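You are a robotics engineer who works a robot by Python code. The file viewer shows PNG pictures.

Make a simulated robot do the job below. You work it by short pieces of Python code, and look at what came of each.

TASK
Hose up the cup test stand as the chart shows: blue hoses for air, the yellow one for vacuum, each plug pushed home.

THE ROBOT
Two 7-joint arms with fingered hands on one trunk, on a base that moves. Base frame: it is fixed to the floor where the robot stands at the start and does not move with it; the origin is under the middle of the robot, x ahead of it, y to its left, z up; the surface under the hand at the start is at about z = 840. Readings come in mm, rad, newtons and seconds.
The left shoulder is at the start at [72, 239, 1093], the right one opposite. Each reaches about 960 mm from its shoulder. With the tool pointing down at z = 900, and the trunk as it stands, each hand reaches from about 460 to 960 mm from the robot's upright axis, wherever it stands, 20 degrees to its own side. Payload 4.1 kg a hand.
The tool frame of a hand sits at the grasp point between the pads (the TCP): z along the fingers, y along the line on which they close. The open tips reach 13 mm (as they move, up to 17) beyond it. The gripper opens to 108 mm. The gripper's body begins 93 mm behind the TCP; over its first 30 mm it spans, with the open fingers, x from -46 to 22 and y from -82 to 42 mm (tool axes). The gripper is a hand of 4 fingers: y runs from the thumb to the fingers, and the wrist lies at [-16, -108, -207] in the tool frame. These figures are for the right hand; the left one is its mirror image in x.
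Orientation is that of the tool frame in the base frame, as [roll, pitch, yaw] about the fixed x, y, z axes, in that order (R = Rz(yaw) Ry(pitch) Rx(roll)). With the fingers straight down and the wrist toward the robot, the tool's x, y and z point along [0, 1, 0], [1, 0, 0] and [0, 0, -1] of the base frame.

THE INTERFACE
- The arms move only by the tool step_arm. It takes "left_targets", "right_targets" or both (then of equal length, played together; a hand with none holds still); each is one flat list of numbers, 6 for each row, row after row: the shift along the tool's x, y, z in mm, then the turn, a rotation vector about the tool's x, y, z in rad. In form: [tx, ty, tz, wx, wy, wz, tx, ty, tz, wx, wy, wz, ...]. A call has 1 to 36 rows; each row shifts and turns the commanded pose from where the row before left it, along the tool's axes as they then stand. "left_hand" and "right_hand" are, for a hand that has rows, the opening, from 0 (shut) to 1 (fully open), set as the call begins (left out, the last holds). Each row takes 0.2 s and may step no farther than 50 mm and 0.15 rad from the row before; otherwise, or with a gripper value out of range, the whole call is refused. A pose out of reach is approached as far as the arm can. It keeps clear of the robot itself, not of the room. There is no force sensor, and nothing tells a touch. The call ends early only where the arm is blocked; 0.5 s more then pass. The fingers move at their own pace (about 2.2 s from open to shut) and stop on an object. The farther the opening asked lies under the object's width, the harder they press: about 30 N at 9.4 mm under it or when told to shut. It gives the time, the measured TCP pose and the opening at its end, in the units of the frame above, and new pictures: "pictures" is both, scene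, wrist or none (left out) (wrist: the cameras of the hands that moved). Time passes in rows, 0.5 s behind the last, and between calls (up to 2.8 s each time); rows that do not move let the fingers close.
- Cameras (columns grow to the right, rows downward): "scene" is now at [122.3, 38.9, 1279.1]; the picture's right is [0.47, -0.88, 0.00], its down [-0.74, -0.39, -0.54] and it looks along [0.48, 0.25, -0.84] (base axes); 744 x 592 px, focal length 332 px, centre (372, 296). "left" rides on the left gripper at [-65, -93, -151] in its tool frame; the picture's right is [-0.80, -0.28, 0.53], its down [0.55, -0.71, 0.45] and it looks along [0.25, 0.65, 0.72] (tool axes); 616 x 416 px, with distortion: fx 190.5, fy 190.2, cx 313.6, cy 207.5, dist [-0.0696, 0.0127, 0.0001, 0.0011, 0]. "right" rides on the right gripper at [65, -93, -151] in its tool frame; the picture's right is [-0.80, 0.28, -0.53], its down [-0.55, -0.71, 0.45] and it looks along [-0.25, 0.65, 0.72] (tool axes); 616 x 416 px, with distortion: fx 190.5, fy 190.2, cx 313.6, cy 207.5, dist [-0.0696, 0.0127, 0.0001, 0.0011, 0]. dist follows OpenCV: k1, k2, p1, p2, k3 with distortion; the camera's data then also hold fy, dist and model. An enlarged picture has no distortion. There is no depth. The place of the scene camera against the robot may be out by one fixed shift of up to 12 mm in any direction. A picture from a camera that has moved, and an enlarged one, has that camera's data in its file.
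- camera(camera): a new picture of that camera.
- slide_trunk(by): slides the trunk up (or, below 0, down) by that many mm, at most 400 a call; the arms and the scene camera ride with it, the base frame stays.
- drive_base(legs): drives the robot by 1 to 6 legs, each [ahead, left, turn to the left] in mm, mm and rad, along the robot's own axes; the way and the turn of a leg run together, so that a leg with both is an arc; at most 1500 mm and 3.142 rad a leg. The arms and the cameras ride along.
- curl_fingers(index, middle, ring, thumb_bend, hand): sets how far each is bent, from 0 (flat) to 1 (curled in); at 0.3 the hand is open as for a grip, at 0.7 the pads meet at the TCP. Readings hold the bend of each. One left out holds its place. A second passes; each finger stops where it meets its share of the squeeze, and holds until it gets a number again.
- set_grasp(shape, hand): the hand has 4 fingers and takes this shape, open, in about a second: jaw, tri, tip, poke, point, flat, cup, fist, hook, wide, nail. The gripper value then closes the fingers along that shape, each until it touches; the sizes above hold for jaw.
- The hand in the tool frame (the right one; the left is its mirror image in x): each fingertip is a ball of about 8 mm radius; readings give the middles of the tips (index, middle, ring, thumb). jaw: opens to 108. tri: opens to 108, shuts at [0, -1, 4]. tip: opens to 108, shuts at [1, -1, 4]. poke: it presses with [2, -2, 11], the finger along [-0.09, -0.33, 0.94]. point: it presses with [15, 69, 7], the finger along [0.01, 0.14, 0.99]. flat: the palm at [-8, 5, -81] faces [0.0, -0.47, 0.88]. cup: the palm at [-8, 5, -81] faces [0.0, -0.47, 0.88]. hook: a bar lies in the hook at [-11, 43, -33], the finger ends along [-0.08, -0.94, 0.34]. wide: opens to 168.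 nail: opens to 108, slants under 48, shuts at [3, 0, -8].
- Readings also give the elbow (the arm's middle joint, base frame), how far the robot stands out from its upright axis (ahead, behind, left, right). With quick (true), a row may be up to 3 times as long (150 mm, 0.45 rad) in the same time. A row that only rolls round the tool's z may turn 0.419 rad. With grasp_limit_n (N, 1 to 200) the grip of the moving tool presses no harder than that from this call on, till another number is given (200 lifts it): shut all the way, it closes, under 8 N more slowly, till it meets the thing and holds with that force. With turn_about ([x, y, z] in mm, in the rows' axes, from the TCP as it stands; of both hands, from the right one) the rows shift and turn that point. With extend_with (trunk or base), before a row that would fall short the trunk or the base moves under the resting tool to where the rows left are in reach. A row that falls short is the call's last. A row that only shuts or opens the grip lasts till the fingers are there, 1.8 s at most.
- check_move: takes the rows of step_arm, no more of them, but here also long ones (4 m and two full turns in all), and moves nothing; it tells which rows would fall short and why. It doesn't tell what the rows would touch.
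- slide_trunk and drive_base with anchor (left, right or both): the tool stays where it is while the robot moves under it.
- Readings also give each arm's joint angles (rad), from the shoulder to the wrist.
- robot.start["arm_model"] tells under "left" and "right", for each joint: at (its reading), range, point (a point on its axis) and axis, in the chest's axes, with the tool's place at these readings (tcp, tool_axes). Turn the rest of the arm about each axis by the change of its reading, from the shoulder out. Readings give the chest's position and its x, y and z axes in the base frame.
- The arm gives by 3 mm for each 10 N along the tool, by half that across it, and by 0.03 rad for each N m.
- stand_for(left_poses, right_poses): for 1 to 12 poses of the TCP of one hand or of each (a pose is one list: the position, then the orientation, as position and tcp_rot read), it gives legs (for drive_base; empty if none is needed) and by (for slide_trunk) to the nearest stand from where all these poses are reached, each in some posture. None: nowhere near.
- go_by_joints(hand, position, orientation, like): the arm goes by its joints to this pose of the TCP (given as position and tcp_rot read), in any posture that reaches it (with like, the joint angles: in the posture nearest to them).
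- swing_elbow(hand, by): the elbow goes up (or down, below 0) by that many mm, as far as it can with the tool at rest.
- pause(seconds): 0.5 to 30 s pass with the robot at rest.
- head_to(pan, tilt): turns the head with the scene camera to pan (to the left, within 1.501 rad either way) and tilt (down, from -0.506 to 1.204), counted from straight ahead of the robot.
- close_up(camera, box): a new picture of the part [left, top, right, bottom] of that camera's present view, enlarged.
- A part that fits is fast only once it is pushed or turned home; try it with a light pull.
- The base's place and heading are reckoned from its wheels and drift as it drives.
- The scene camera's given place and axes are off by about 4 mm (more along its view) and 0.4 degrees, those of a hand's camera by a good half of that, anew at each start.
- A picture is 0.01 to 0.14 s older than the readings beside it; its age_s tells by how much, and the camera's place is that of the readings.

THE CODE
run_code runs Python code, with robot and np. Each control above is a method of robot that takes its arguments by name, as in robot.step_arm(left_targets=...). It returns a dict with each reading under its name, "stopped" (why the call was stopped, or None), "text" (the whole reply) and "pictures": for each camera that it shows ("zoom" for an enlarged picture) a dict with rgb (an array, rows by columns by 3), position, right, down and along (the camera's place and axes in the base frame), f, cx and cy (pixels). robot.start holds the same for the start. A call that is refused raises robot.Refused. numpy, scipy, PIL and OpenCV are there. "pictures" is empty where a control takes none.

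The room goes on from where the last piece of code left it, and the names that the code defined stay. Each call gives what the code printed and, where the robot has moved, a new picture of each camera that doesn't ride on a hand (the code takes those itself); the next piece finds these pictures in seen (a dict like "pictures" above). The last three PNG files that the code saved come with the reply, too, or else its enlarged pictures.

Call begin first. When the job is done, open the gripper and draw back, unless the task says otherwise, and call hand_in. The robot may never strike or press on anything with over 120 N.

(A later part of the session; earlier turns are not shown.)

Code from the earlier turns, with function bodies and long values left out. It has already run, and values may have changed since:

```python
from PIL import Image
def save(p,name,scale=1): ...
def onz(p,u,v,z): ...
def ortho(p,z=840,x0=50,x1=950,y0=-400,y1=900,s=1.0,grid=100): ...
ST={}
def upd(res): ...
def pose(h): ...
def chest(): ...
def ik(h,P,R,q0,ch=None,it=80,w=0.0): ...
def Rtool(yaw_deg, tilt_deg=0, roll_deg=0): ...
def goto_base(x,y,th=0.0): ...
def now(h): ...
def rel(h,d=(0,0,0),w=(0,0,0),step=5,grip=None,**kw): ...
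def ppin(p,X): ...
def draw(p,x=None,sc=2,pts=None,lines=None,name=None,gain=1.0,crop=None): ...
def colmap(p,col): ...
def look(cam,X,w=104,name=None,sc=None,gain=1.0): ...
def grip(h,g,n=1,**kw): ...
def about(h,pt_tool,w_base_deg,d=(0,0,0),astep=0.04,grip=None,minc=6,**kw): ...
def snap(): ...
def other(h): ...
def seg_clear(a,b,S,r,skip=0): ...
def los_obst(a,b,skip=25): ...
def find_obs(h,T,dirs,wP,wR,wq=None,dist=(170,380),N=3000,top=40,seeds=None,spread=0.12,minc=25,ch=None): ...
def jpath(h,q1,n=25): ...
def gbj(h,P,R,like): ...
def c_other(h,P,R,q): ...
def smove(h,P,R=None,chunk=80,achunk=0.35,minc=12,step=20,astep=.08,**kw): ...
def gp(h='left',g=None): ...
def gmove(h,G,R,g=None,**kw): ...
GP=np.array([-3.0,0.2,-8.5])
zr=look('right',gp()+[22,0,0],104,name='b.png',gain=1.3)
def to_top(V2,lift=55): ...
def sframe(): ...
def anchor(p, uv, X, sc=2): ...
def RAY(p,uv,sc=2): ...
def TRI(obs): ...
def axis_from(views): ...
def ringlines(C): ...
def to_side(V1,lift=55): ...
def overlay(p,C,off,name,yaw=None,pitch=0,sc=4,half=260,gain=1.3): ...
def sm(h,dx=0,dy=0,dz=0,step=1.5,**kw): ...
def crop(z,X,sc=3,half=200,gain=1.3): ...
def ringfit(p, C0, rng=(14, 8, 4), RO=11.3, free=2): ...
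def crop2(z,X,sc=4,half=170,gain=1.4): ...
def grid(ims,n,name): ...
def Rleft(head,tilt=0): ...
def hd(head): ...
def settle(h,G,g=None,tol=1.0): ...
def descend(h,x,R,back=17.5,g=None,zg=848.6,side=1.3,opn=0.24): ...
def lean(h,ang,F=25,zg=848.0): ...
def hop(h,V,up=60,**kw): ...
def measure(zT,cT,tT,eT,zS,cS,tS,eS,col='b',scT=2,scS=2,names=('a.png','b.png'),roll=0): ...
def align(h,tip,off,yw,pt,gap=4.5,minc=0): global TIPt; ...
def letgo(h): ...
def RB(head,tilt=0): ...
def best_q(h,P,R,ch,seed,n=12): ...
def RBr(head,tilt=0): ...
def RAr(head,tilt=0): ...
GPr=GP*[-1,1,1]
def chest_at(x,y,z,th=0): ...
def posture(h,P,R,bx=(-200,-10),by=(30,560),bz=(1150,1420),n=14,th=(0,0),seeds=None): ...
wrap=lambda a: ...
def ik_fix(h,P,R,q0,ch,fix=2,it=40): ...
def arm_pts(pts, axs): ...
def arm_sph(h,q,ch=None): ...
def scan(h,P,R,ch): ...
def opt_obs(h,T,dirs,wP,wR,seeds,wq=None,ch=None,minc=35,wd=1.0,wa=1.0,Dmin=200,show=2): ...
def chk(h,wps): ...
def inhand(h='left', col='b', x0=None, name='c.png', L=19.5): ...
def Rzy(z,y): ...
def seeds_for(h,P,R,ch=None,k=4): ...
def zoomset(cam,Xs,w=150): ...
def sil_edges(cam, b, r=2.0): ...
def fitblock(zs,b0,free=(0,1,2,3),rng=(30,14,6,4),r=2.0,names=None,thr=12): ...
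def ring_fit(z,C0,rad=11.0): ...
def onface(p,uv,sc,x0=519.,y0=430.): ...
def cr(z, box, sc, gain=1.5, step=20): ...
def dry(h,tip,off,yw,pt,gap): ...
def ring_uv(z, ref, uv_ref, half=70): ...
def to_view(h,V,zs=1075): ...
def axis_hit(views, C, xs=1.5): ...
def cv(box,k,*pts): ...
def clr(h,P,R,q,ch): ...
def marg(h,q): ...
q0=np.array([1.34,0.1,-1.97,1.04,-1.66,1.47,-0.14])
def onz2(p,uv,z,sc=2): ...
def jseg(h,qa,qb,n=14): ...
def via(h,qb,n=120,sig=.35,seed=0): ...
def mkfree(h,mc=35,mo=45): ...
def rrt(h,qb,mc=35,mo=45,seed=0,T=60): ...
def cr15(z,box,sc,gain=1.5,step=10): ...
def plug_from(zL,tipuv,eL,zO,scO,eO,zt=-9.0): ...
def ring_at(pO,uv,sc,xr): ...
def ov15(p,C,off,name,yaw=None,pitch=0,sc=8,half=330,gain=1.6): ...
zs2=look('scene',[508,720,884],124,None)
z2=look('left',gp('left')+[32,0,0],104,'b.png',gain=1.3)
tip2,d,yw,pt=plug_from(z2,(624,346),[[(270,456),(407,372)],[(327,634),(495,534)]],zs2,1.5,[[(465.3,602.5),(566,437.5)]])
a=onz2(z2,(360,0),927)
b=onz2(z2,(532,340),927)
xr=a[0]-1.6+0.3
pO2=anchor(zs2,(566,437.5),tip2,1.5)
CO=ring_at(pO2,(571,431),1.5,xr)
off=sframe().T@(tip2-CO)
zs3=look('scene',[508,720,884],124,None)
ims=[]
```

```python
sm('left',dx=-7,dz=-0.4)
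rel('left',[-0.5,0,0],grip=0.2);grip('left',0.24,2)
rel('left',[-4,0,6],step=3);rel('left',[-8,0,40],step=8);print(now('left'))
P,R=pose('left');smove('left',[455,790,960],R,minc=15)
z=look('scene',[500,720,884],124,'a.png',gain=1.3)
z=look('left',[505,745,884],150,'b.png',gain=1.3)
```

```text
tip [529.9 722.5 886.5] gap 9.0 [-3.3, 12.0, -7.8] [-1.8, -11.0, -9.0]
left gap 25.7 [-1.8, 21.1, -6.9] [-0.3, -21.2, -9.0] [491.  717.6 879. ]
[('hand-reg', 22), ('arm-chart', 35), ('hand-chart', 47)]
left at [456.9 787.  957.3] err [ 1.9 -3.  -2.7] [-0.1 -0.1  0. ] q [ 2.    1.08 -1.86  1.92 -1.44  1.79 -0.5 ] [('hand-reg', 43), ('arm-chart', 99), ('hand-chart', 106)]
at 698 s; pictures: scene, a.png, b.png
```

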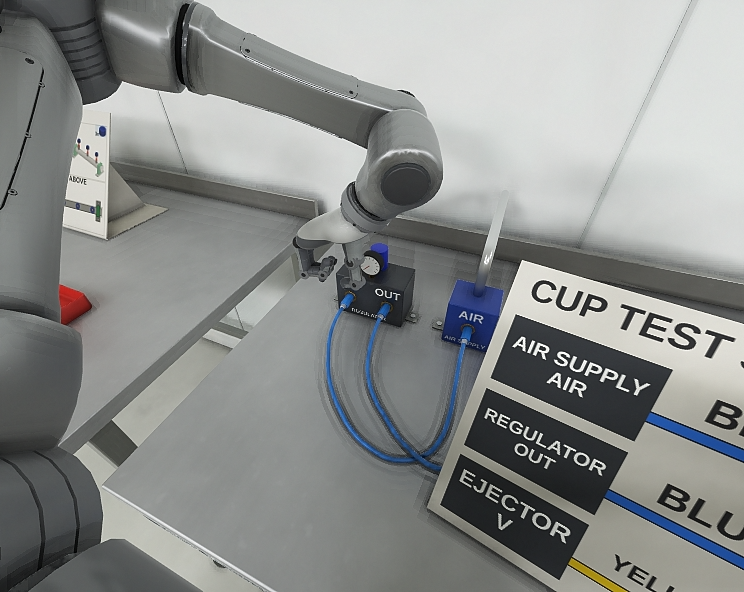

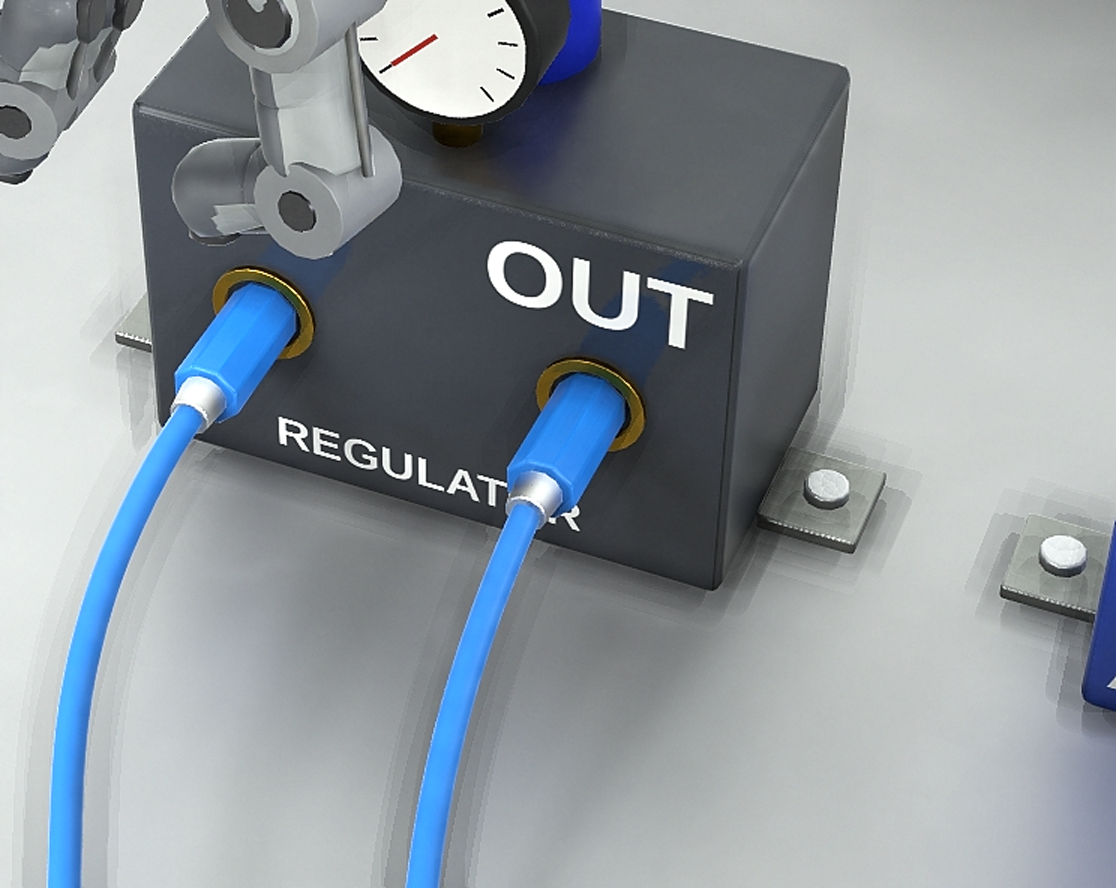

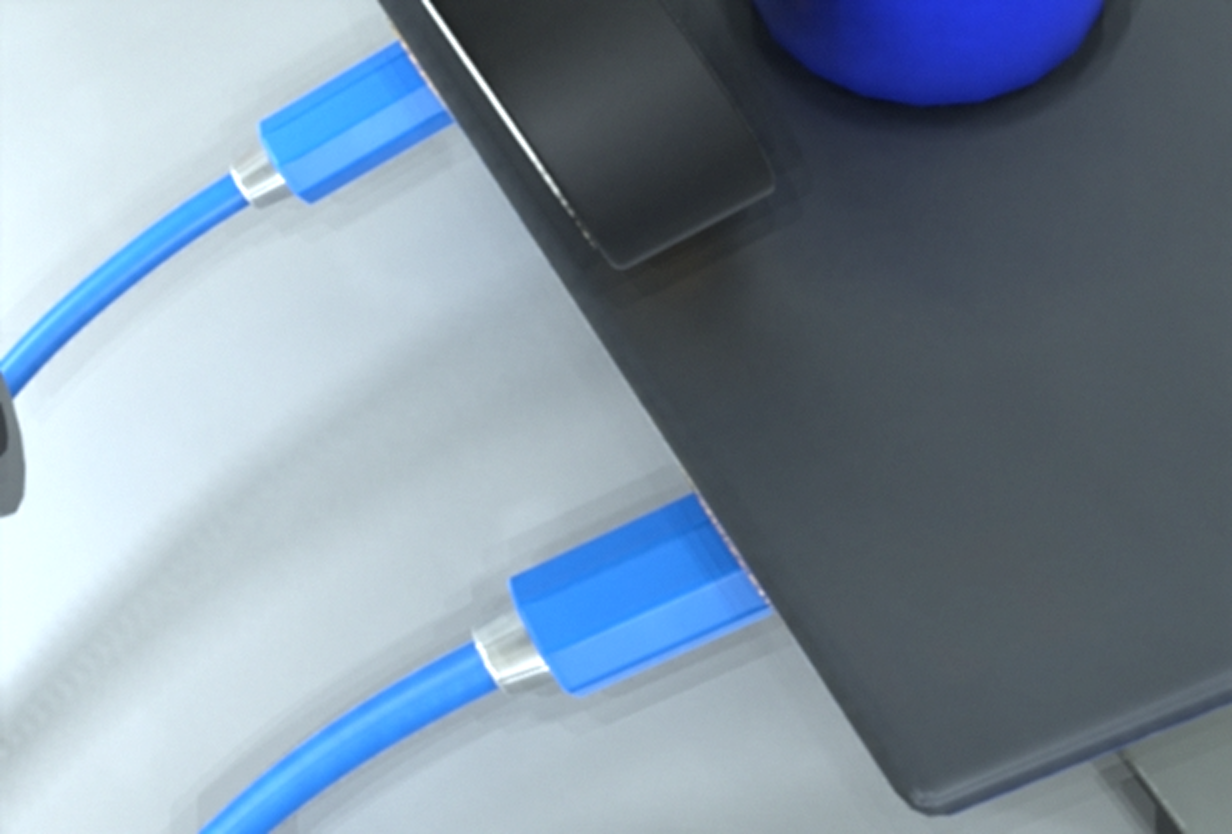

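```python
r=upd(robot.slide_trunk(by=330));print(r['stopped'],ST['chest position'],pose('left')[0],pose('right')[0])
smove('right',[450,200,1270],Rtool(20,0),minc=40)
P,R=pose('left');smove('left',[480,760,1280],R,minc=40)
print(ST['stands out'])
goto_base(-43,70,0.016)
r=upd(robot.head_to(pan=-0.25,tilt=0.95))
save(r['pictures']['scene'],'a.png',1.5);print(now('left'),now('right'))
```

```text
None [-37.8, 521.3, 1404.2] [ 457.1  787.5 1286.3] [ 399.1  -98.7 1317.6]
right at [ 448.3  198.6 1266.9] err [-1.7 -1.4 -3.1] [ 0.4 -0.1 -0.1] q [ 0.28  1.56 -0.09  2.52  1.27 -1.18  0.78] [('hand-chart', 170), ('hand-gus', 248), ('hand-cup', 302)]
left at [ 477.9  762.9 1283.4] err [-2.1  2.9  3.4] [-0.1 -0.1  0. ] q [ 1.99  0.99 -1.86  1.83 -1.43  1.78 -0.5 ] [('hand-chart', 259), ('hand-wall', 277), ('arm-wall', 291)]
[617.0, 289.0, 484.0, 688.0]
base [-37.1, 81.4, 0.026]
[('hand-chart', 207), ('hand-wall', 273), ('arm-wall', 287)] [('hand-wall', 333), ('hand-chart', 406), ('arm-wall', 437)]
at 713 s; pictures: scene, a.png
```

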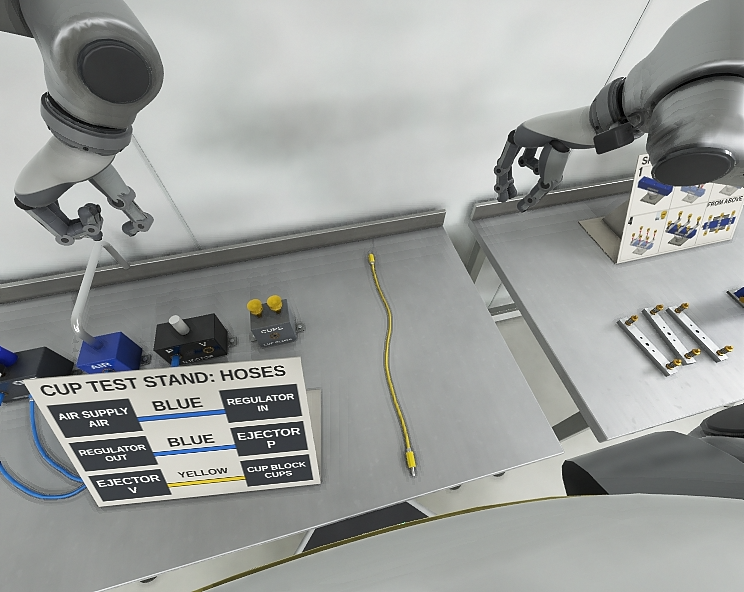

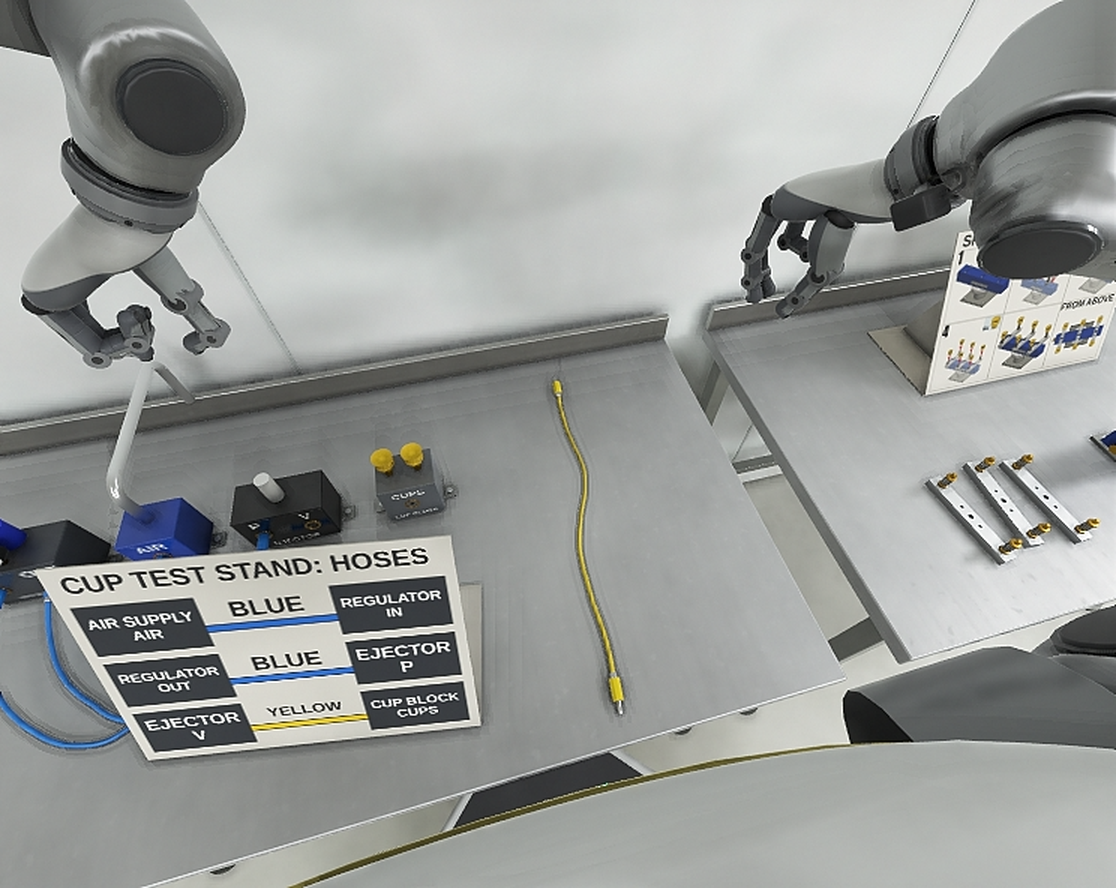

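```python
sc_=r['pictures']['scene']
for nm,uv,z in (('chart TL',(38,568),1101),('chart TR',(451,535),1101),('chart BL',(150,761),843),('chart BR',(481,725),843),('table FR',(845,680),840.5),('table BR',(664,340),840.5),('near tip',(621,714),847),('near fer',(614,675),847),('h',(600,620),844),('h',(582,560),844),('h',(584,490),844),('h',(570,440),844),('far fer',(559,400),847),('far front',(557,381),847)):
    print(nm,onz2(sc_,uv,z,1.5).round())
zv=look('scene',[520,280,884],160,'a.png',gain=1.3)
zy=look('scene',[230,-45,846],124,'b.png');zy2=look('scene',[740,-85,846],124,'c.png')
```

```text
chart TL [ 405.  540. 1101.]
chart TR [ 346.  121. 1101.]
chart BL [250. 559. 843.]
chart BR [195. 142. 843.]
table FR [ 135. -358.  840.]
table BR [ 837. -348.  840.]
near tip [165. -41. 847.]
near fer [213. -46. 847.]
h [290. -48. 844.]
h [386. -46. 844.]
h [509. -81. 844.]
h [619. -83. 844.]
far fer [716. -85. 847.]
far front [766. -92. 847.]
at 713 s; pictures: a.png, b.png, c.png
```

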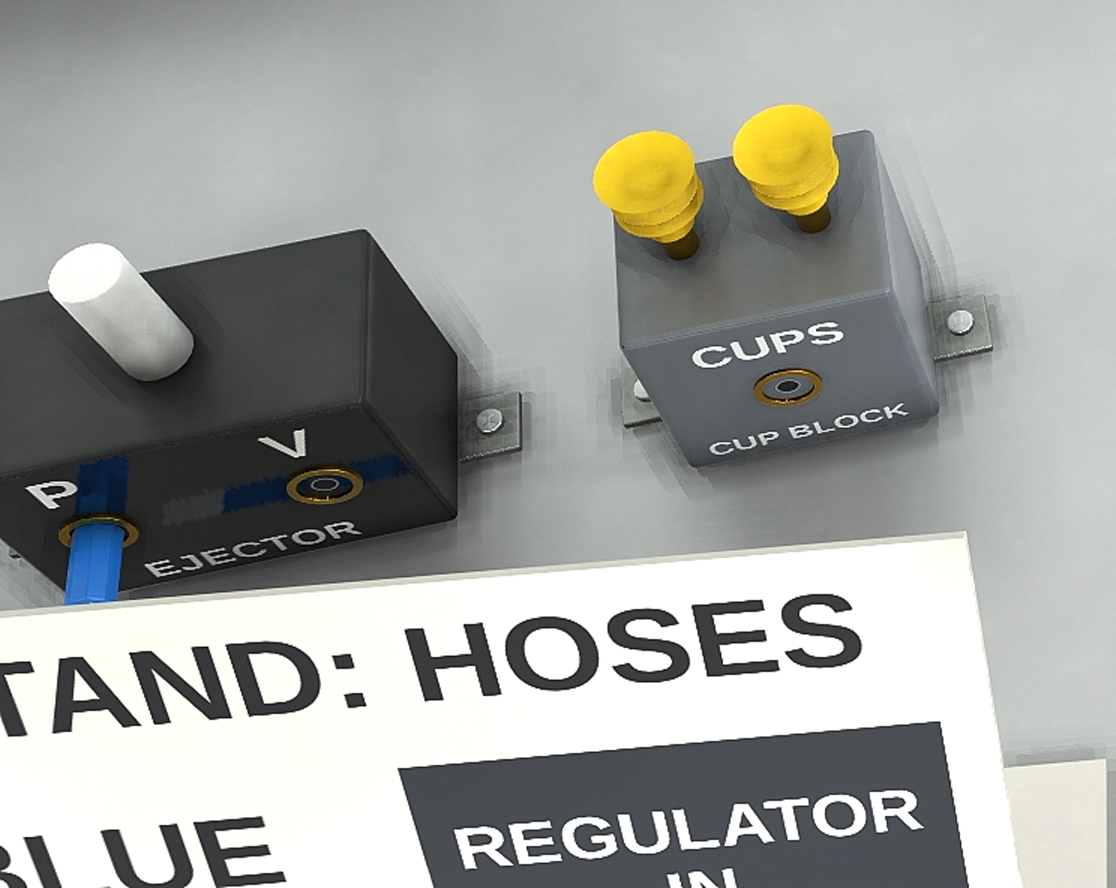

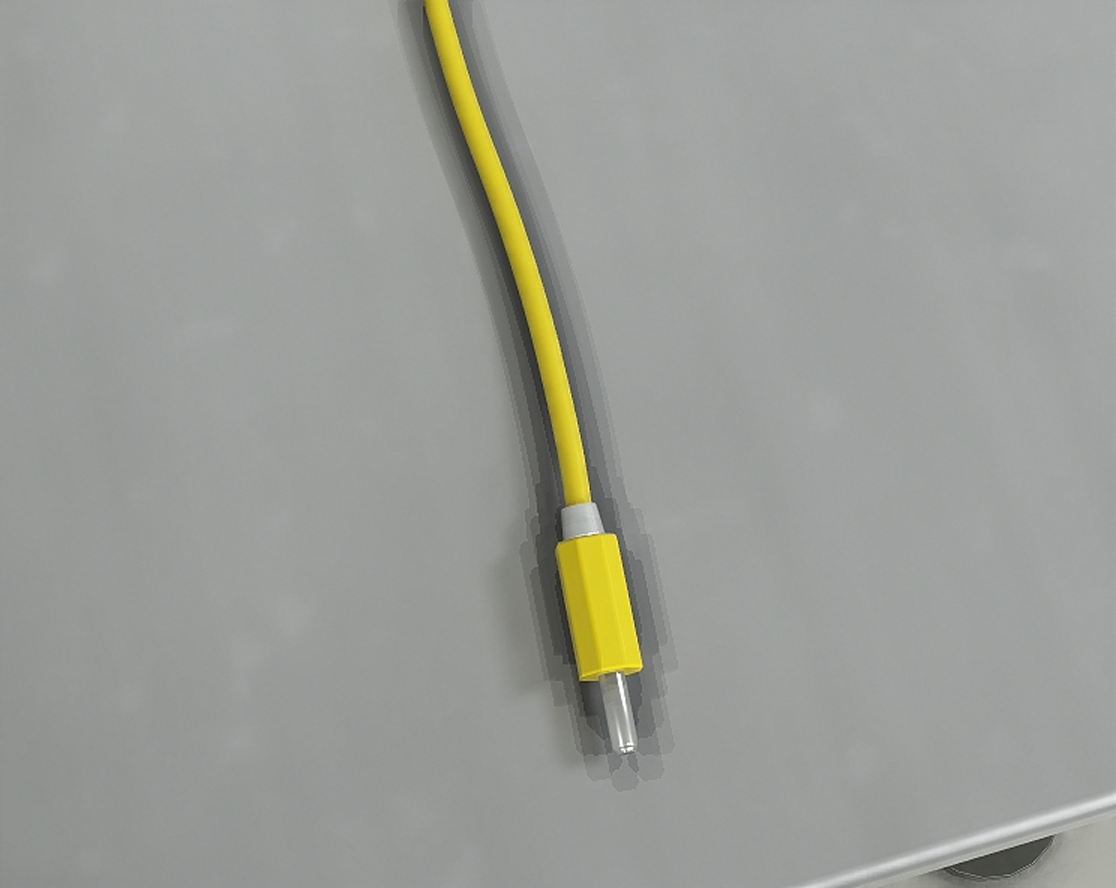

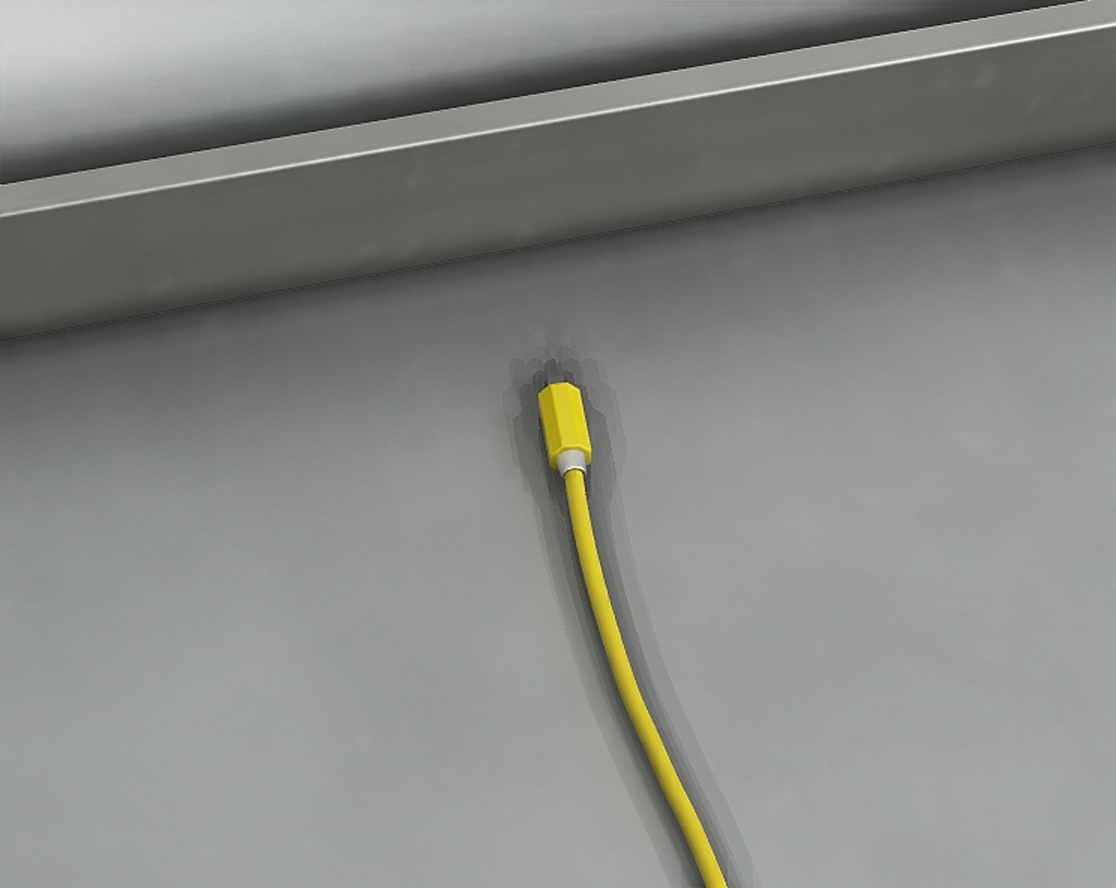

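```python
print('V',onz2(zv,(325,485),884,1.5).round(1),'CUPS',onz2(zv,(788,386),884,1.5).round(1),'P',onz2(zv,(99,535),884,1.5).round(1))
OFF=np.array([5.,0,0])
upd(robot.set_grasp(shape='nail',hand='right'))
grip('right',0.2,1)
print(GPr)
for G,yw_ in (([290,-48,849],90),([280,-270,860],110),([650,-90,849],110),([520,10,849],135)):
    R=Rtool(yw_,0);P=np.array(G)-R@GPr;q,e=ik('right',P,R,[.6,1.0,-.8,1.6,1.0,-.8,0.]);print(G,q.round(2),round(float(e),3),marg('right',q),clr('right',P,R,q,chest()))
```

```text
V [522.  356.7 884. ] CUPS [525.  202.3 884. ] P [519.9 429.  884. ]
right gap 21.5 [2.4, 19.1, -6.9] [0.0, -19.3, -8.2] [ 452.4 -242.  1269.8]
[ 3.   0.2 -8.5]
[290, -48, 849] [ 0.25  0.89 -1.18  2.14  0.8  -0.77 -0.43] 0.0 0.37 [('hand-table', 0), ('hand-chart', 129), ('arm-table', 157), ('hand-gus', 194)]
[280, -270, 860] [ 0.23  1.29 -1.01  2.01  1.67 -0.84 -1.5 ] 0.0 0.51 [('hand-table', 10), ('arm-table', 164), ('hand-chart', 344), ('arm-chart', 403)]
[650, -90, 849] [ 0.92  0.35 -0.78  0.62  1.57 -1.34 -1.75] 0.059 0.59 [('hand-table', 0), ('hand-wall', 95), ('arm-wall', 117), ('arm-table', 161)]
[520, 10, 849] [ 0.89  0.43 -1.18  1.15  1.71 -1.28 -1.66] 0.0 0.73 [('hand-table', 0), ('hand-cup', 81), ('arm-table', 152), ('hand-gus', 163)]
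at 717 s; pictures: scene
```

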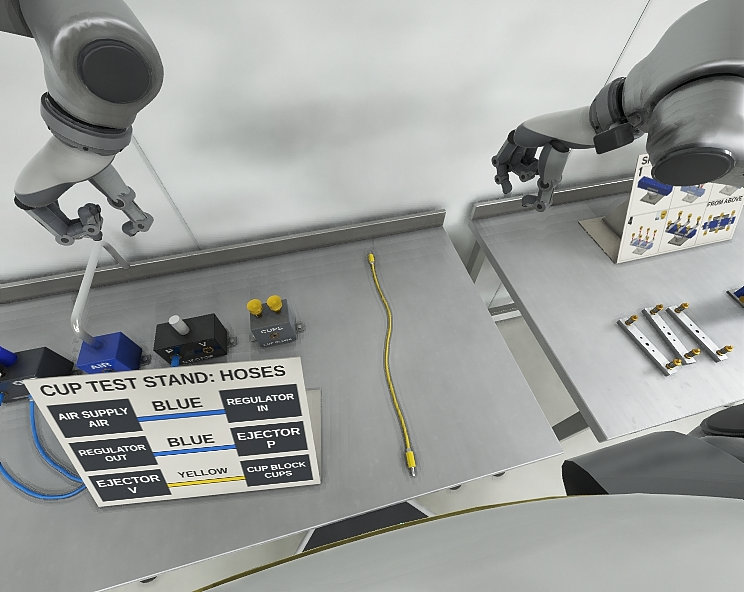

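```python
smove('right',[400,-130,1050],Rtool(60,0),minc=40)
smove('right',[290,-48,940],Rtool(90,0),minc=40)
zr=look('right',[285,-47,844],200,'a.png',gain=1.2)
def ypts(z,zz_=843.8):
    M=colmap(z,'y');m=M>0.6*M.max();v,u=np.nonzero(m);idx=np.random.default_rng(0).choice(len(u),min(1500,len(u)),replace=False)
    return np.array([onz(z,u[i],v[i],zz_) for i in idx])
def hose_at(z,X,rad=18):
    Y=ypts(z);s=Y[np.linalg.norm(Y[:,:2]-np.array(X)[:2],axis=1)<rad];c=s.mean(0);d=np.linalg.svd(s-c)[2][0];d*=np.sign(d[0]+.3*d[1]);c=c+d*((np.r_[X[:2],c[2]]-c)@d)
    print(len(s),c.round(1),np.degrees(np.arctan2(d[1],d[0])).round(1));return c,np.degrees(np.arctan2(d[1],d[0]))
c,hh=hose_at(zr,np.array([290,-48]),25)
```

```text
Traceback (most recent call last):
  File "code159", line 2, in <module>
    smove('right',[400,-130,1050],Rtool(60,0),minc=40)
    ~~~~~^^^^^^^^^^^^^^^^^^^^^^^^^^^^^^^^^^^^^^^^^^^^^
  File "code34", line 14, in smove
    if np.linalg.norm(pose(h)[0]-Pi)>10:raise Exception(f'fell short {pose(h)[0]} {Pi} {ST[h+"_joint angles"]}')
                                        ^^^^^^^^^^^^^^^^^^^^^^^^^^^^^^^^^^^^^^^^^^^^^^^^^^^^^^^^^^^^^^^^^^^^^^^^
Exception: fell short [ 452.6 -238.8 1262.8] [ 439.3  -214.   1214.85] [0.298, 1.344, -0.003, 2.52, 1.26, -1.403, 0.695]
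at 717 s; pictures: scene
```

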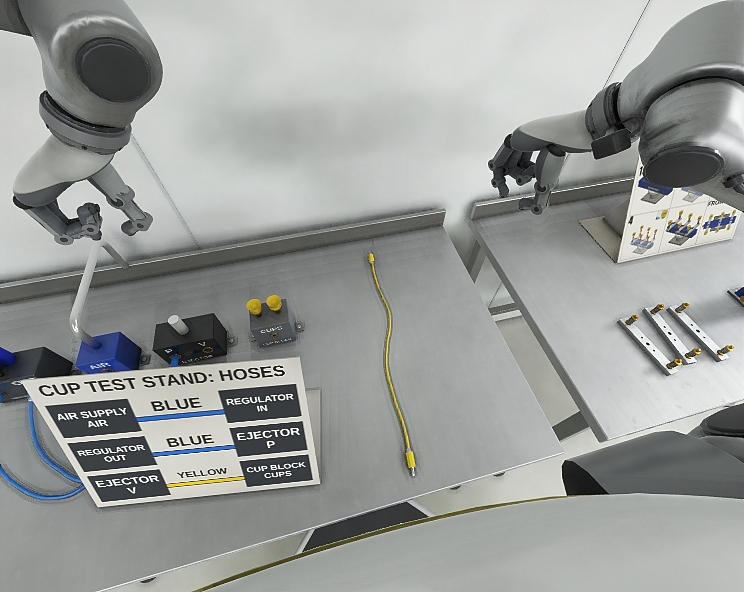

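```python
smove('right',[560,-220,1200],Rtool(35,0),minc=40)
smove('right',[480,-130,1020],Rtool(70,0),minc=40)
smove('right',[290,-48,930],Rtool(90,0),minc=40)
zr=look('right',[285,-47,844],200,'a.png',gain=1.2)
def ypts(z,zz_=843.8):
    M=colmap(z,'y');m=M>0.6*M.max();v,u=np.nonzero(m);idx=np.random.default_rng(0).choice(len(u),min(1500,len(u)),replace=False)
    return np.array([onz(z,u[i],v[i],zz_) for i in idx])
def hose_at(z,X,rad=18):
    Y=ypts(z);s=Y[np.linalg.norm(Y[:,:2]-np.array(X)[:2],axis=1)<rad];c=s.mean(0);d=np.linalg.svd(s-c)[2][0];d*=np.sign(d[0]+.3*d[1]);c=c+d*((np.r_[X[:2],c[2]]-c)@d)
    print(len(s),c.round(1),np.degrees(np.arctan2(d[1],d[0])).round(1));return c,np.degrees(np.arctan2(d[1],d[0]))
c,hh=hose_at(zr,np.array([290,-48]),25)
```

```text
right at [ 559.6 -217.2 1200.2] err [-0.4  2.8  0.2] [-0.2 -0.4 -0.3] q [ 0.54  1.14 -0.34  2.18  1.19 -1.31  0.32] [('hand-wall', 231), ('arm-wall', 316), ('arm-table', 400)]
right at [ 481.2 -132.9 1019.6] err [ 1.2 -2.9 -0.4] [ 0.1 -0.2 -0.1] q [ 0.36  0.97 -0.58  2.15  1.2  -1.11 -0.31] [('hand-chart', 239), ('hand-cup', 249), ('arm-table', 311)]
right at [290.2 -50.2 928.5] err [ 0.2 -2.2 -1.5] [-0.1 -0.1  0. ] q [ 0.1   0.87 -0.87  2.39  0.87 -1.09 -0.45] [('hand-chart', 115), ('hand-gus', 190), ('arm-chart', 236)]
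287 [289.8 -44.6 843.8] 2.9
at 729 s; pictures: scene, a.png
```

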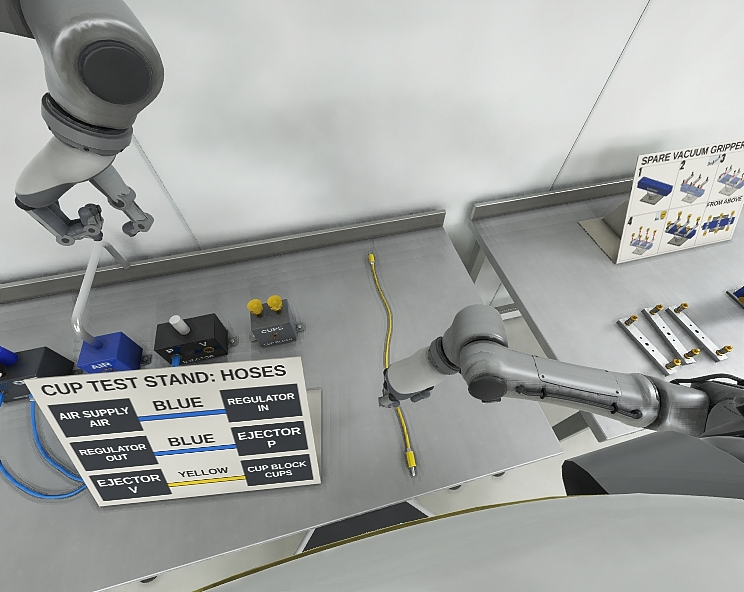

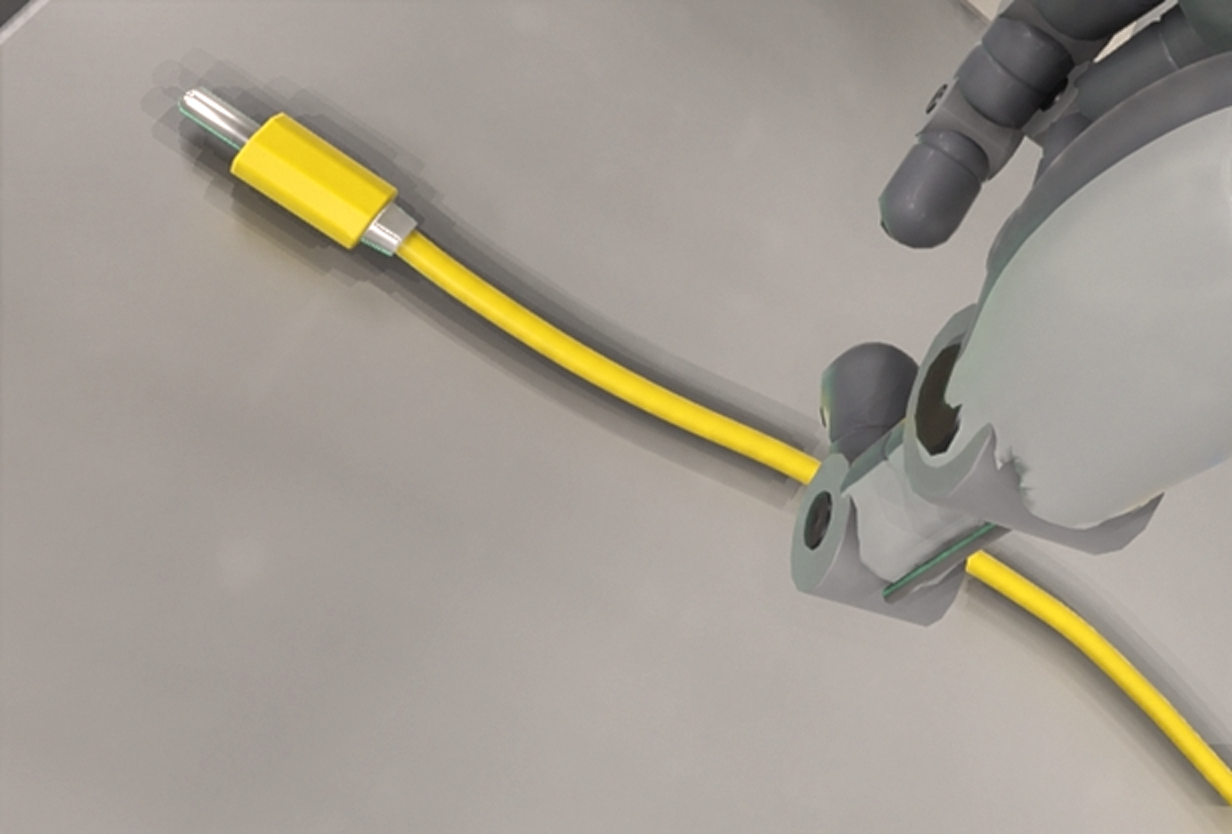

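```python
R=Rtool(90+hh,0)
G=descend('right',np.r_[c,hh],R,back=0,g=GPr,zg=848.0,side=0.0,opn=0.18)
grip('right',0.0,2,grasp_limit_n=5)
rel('right',[0,0,12],step=6)
za=look('right',gp('right',GPr)+[-30,0,0],200,None)
gmove('right',[288,-130,860],Rtool(102,0),g=GPr,step=10,minc=5)
zb=look('right',gp('right',GPr)+[-50,0,0],200,None)
grid([draw(z,sc=1,gain=1.2) for z in (za,zb)],2,'a.png');print(ST['right_elbow'])
```

```text
target [289.826 -44.605 848.   ] at [290.803 -44.48  848.903] [1.3, 18.5, -8.3] [1.2, -18.2, -8.7] [('hand-chart', 125), ('arm-table', 158), ('hand-gus', 192)]
right gap 0.0 [3.4, 9.3, -7.3] [1.7, -6.7, -7.9] [293.7 -44.3 840.6]
right at [ 291.5 -130.3  850.4] err [ 0.524 -0.728 -1.1  ] [0.  0.  0.1] q [ 0.14  1.   -0.93  2.15  1.19 -0.92 -0.95] [('arm-table', 165), ('hand-chart', 205), ('hand-gus', 276)]
[110.7, -466.0, 1182.7]
at 737 s; pictures: scene, a.png
```

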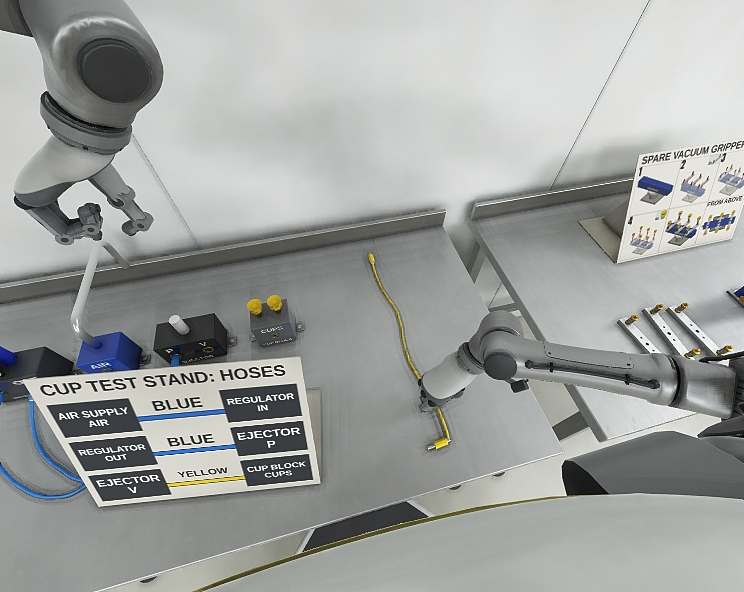

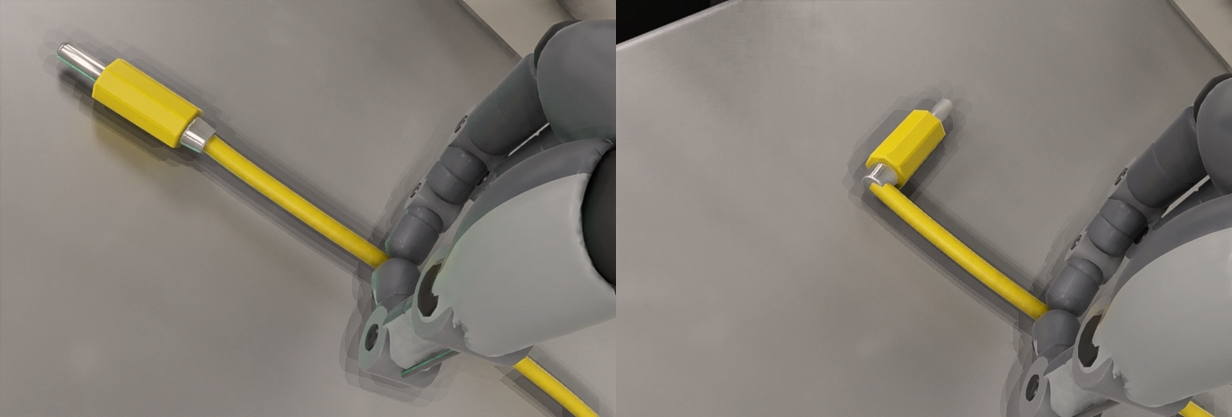

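```python
gmove('right',[282,-200,860],Rtool(108,0),g=GPr,step=10,minc=5)
gmove('right',[266,-252,860],Rtool(113,0),g=GPr,step=10,minc=5)
rel('right',[0,0,-9],step=5)
grip('right',0.2,2)
rel('right',[0,0,70],step=14)
smove('right',[480,-200,1000],Rtool(110,0),minc=40)
sc_=snap();Image.fromarray(ortho(sc_,844,100,860,-400,300,1.4)).save('a.png')
```

```text
right at [ 286.  -200.3  851.7] err [ 1.085 -1.037  0.2  ] [ 0.2  0.2 -0.3] q [ 0.14  1.15 -0.9   2.1   1.44 -0.91 -1.24] [('arm-table', 164), ('hand-chart', 275), ('hand-gus', 345)]
right at [ 269.8 -248.9  851.1] err [ 0.96   2.112 -0.4  ] [-0.4  0.2  0.1] q [ 0.12  1.23 -0.89  2.06  1.56 -0.94 -1.46] [('arm-table', 164), ('hand-chart', 325), ('arm-chart', 385)]
right gap 22.7 [2.0, 18.4, -7.7] [-0.9, -20.6, -9.2] [ 267.9 -249.9  841.4]
right at [ 481.4 -200.7  999.4] err [ 1.4 -0.7 -0.6] [ 0.1 -0.1  0.3] q [ 0.6   1.09 -0.76  1.84  1.8  -1.29 -1.26] [('arm-wall', 265), ('hand-wall', 266), ('hand-chart', 286)]
at 748 s; pictures: scene, a.png
```

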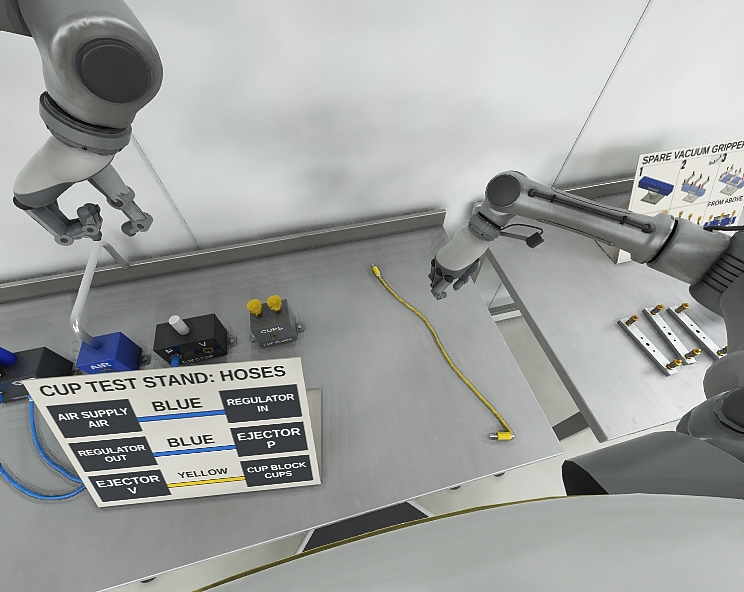

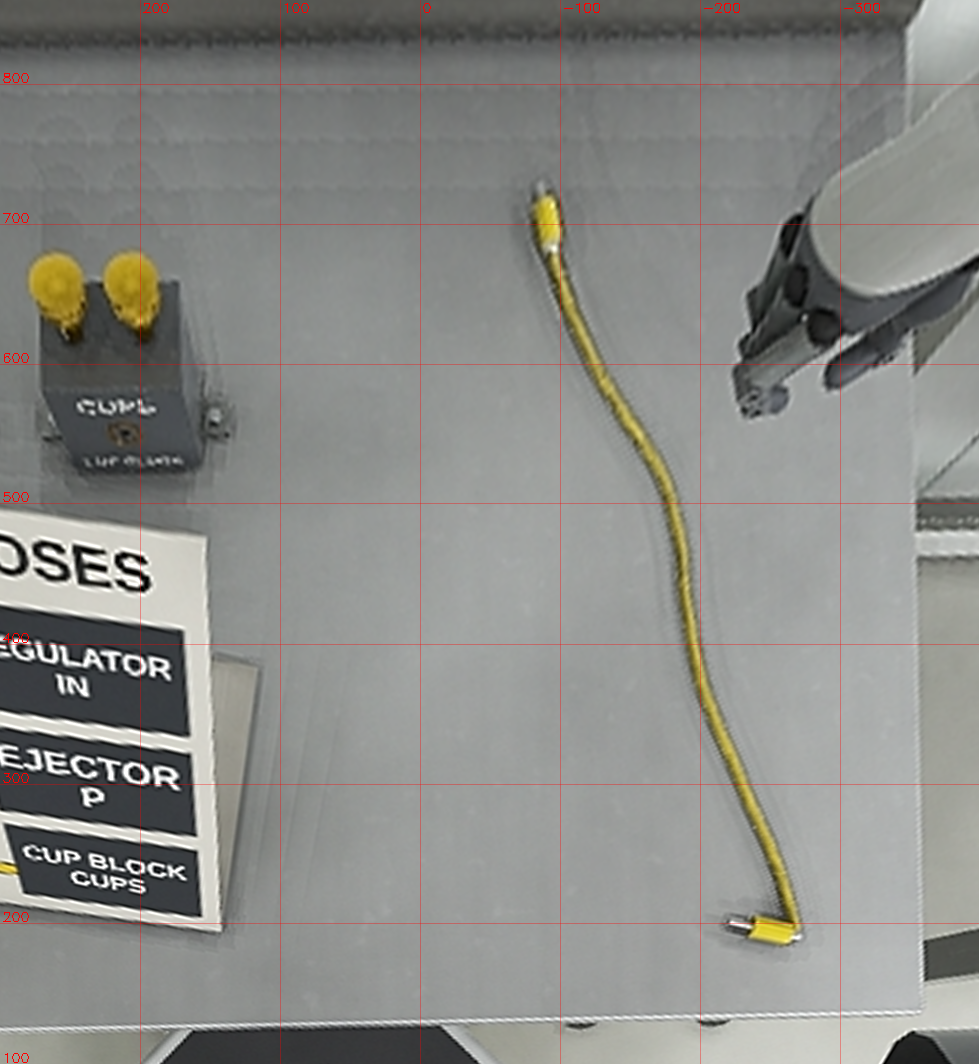

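```python
for bx,by in ((-37,81),(-25,40)):
  for cz in (1404,1280,1180):
    ch=chest_at(bx,by,cz,0.02)
    for G,hd_ in (([595,83,849],35),([575,75,849],35),([560,70,849],35)):
        R=RB(hd_,0);P=np.array(G)-R@GP;q,e=ik('left',P,R,q0,ch);print((bx,by,cz),G,q.round(2),round(float(e),3),marg('left',q),[c for c in clr('left',P,R,q,ch) if c[0]!='hand-table'][:3])
```

```text
(-37, 81, 1404) [595, 83, 849] [ 1.03 -0.38 -1.89  0.05 -1.59  1.66 -1.1 ] 1.118 0.02 [('arm-chart', 4), ('hand-cup', 12), ('arm-table', 106)]
(-37, 81, 1404) [575, 75, 849] [ 1.03 -0.38 -1.94  0.05 -1.55  1.68 -0.96] 0.969 0.02 [('arm-chart', 4), ('hand-cup', 20), ('arm-table', 105)]
(-37, 81, 1404) [560, 70, 849] [ 1.04 -0.38 -1.98  0.05 -1.5   1.69 -0.86] 0.847 0.02 [('arm-chart', 5), ('hand-cup', 25), ('arm-table', 107)]
(-37, 81, 1280) [595, 83, 849] [ 1.32 -0.26 -2.17  0.05 -1.15  1.84 -0.6 ] 0.297 0.02 [('arm-chart', -24), ('hand-cup', 12), ('arm-gus', 68)]
(-37, 81, 1280) [575, 75, 849] [ 1.38 -0.13 -1.84  0.23 -1.41  1.79 -0.37] 0.0 0.19 [('arm-chart', 15), ('hand-cup', 20), ('arm-gus', 97)]
(-37, 81, 1280) [560, 70, 849] [ 1.39 -0.07 -1.83  0.39 -1.39  1.77 -0.26] 0.0 0.24 [('hand-cup', 25), ('arm-chart', 27), ('arm-gus', 106)]
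(-37, 81, 1180) [595, 83, 849] [ 1.55  0.03 -1.8   0.48 -1.34  1.88 -0.3 ] 0.0 0.13 [('arm-chart', -4), ('hand-cup', 12), ('arm-gus', 66)]
(-37, 81, 1180) [575, 75, 849] [ 1.55  0.07 -1.78  0.61 -1.32  1.86 -0.2 ] 0.0 0.15 [('arm-chart', 0), ('hand-cup', 20), ('arm-gus', 74)]
(-37, 81, 1180) [560, 70, 849] [ 1.56  0.09 -1.76  0.7  -1.31  1.85 -0.13] 0.0 0.16 [('arm-chart', 3), ('hand-cup', 25), ('arm-gus', 79)]
(-25, 40, 1404) [595, 83, 849] [ 1.05 -0.36 -2.11  0.05 -1.35  1.7  -0.79] 0.68 0.02 [('hand-cup', 12), ('arm-chart', 29), ('arm-table', 110)]
(-25, 40, 1404) [575, 75, 849] [ 1.11 -0.28 -2.12  0.05 -1.29  1.67 -0.61] 0.657 0.02 [('hand-cup', 20), ('arm-chart', 34), ('arm-table', 134)]
(-25, 40, 1404) [560, 70, 849] [ 1.13 -0.25 -2.06  0.05 -1.33  1.64 -0.52] 0.503 0.02 [('hand-cup', 25), ('arm-chart', 43), ('arm-cup', 136)]
(-25, 40, 1280) [595, 83, 849] [ 1.39  0.04 -1.84  0.47 -1.4   1.74 -0.3 ] 0.0 0.27 [('hand-cup', 12), ('arm-chart', 46), ('arm-cup', 111)]
(-25, 40, 1280) [575, 75, 849] [ 1.4   0.08 -1.83  0.6  -1.39  1.72 -0.21] 0.0 0.28 [('hand-cup', 20), ('arm-chart', 52), ('arm-cup', 111)]
(-25, 40, 1280) [560, 70, 849] [ 1.4   0.1  -1.82  0.69 -1.39  1.72 -0.14] 0.0 0.29 [('hand-cup', 25), ('arm-chart', 54), ('arm-cup', 111)]
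(-25, 40, 1180) [595, 83, 849] [ 1.55  0.2  -1.79  0.74 -1.33  1.82 -0.19] 0.0 0.18 [('arm-chart', 7), ('hand-cup', 12), ('arm-gus', 87)]
(-25, 40, 1180) [575, 75, 849] [ 1.55  0.22 -1.78  0.84 -1.32  1.81 -0.11] 0.0 0.19 [('arm-chart', 10), ('hand-cup', 20), ('arm-gus', 91)]
(-25, 40, 1180) [560, 70, 849] [ 1.55  0.23 -1.77  0.91 -1.31  1.81 -0.06] 0.0 0.2 [('arm-chart', 12), ('hand-cup', 25), ('arm-gus', 93)]
at 748 s; pictures: none, as the robot has not moved
```

```python
smove('right',[595,-128,925],Rtool(117,0),minc=40)
zr=look('right',[585,-130,844],220,'a.png',gain=1.2)
c,hh=hose_at(zr,np.array([595,-127]),25)
```

```text
right at [ 595.2 -128.2  925.4] err [ 0.2 -0.2  0.4] [-0.  -0.1  0.1] q [ 0.84  0.67 -0.87  1.21  1.71 -1.41 -1.55] [('hand-wall', 141), ('arm-wall', 141), ('hand-cup', 225)]
233 [ 594.7 -126.4  843.8] 30.2
at 751 s; pictures: scene, a.png
```

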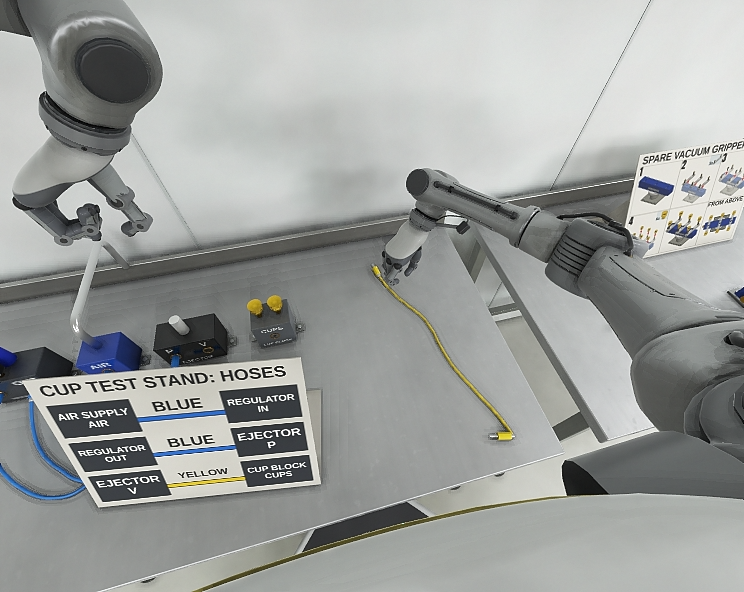

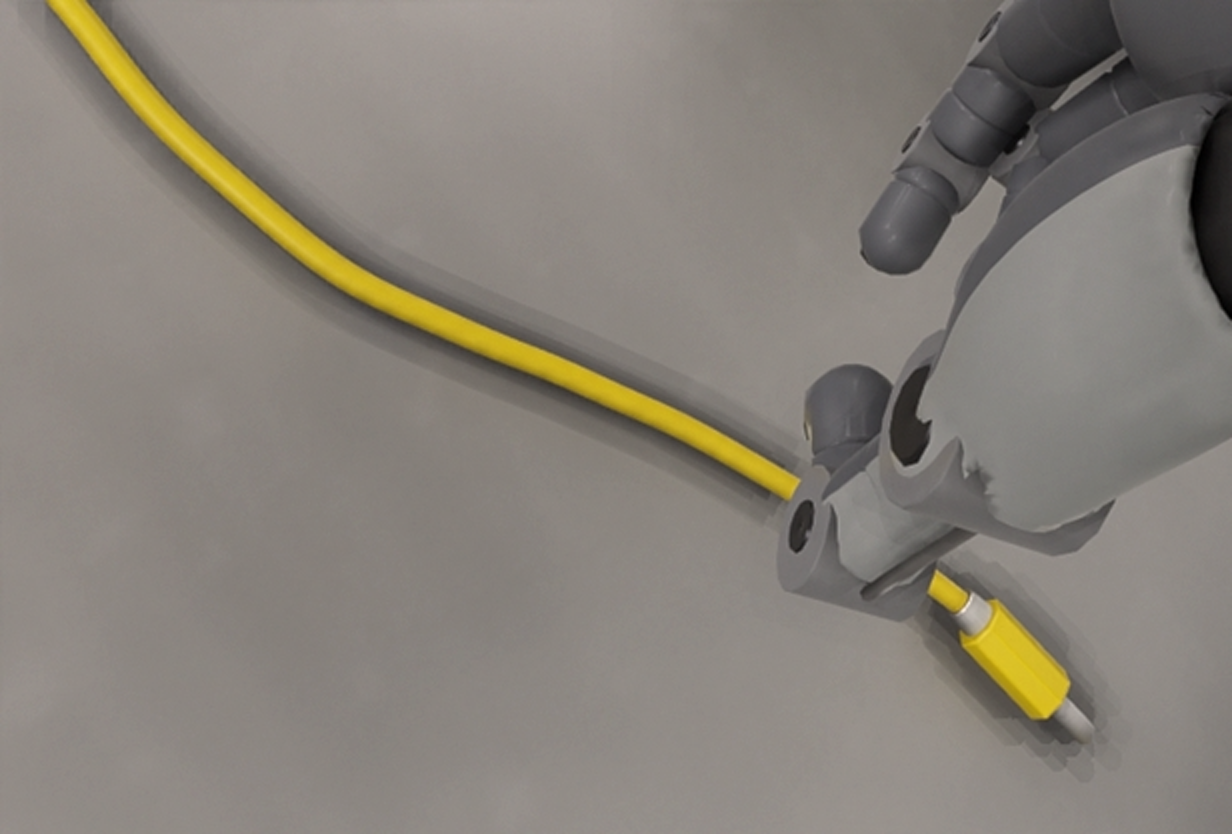

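```python
R=Rtool(90+hh,0)
G=descend('right',np.r_[c,hh],R,back=0,g=GPr,zg=848.0,side=0.0,opn=0.18)
grip('right',0.0,2,grasp_limit_n=5)
rel('right',[0,0,12],step=6)
gmove('right',[556,-58,860],Rtool(130,0),g=GPr,step=10,minc=5)
s1=snap()
gmove('right',[500,6,860],Rtool(143,0),g=GPr,step=10,minc=5)
sc_=snap();Image.fromarray(np.hstack([ortho(s1,844,100,860,-400,300,1.0),ortho(sc_,844,100,860,-400,300,1.0)])).save('a.png')
```

```text
target [ 594.656 -126.409  848.   ] at [ 593.414 -125.515  849.706] [1.8, 18.5, -7.1] [0.4, -17.6, -9.1] [('hand-wall', 135), ('arm-wall', 137), ('arm-table', 155)]
right gap 0.1 [3.4, 9.0, -6.5] [2.1, -7.0, -8.3] [ 596.1 -124.5  841.6]
right at [556.3 -57.7 850.1] err [-2.127 -1.475 -1.4  ] [ 0.2  0.1 -0.1] q [ 0.83  0.49 -0.99  1.1   1.65 -1.39 -1.72] [('hand-cup', 150), ('hand-wall', 161), ('arm-wall', 161)]
right at [502.4   8.4 851.7] err [0.435 0.124 0.2  ] [-0.1  0.1  0.1] q [ 0.81  0.43 -1.06  1.27  1.58 -1.43 -1.69] [('hand-cup', 92), ('hand-gus', 163), ('arm-table', 167)]
at 763 s; pictures: scene, a.png
```

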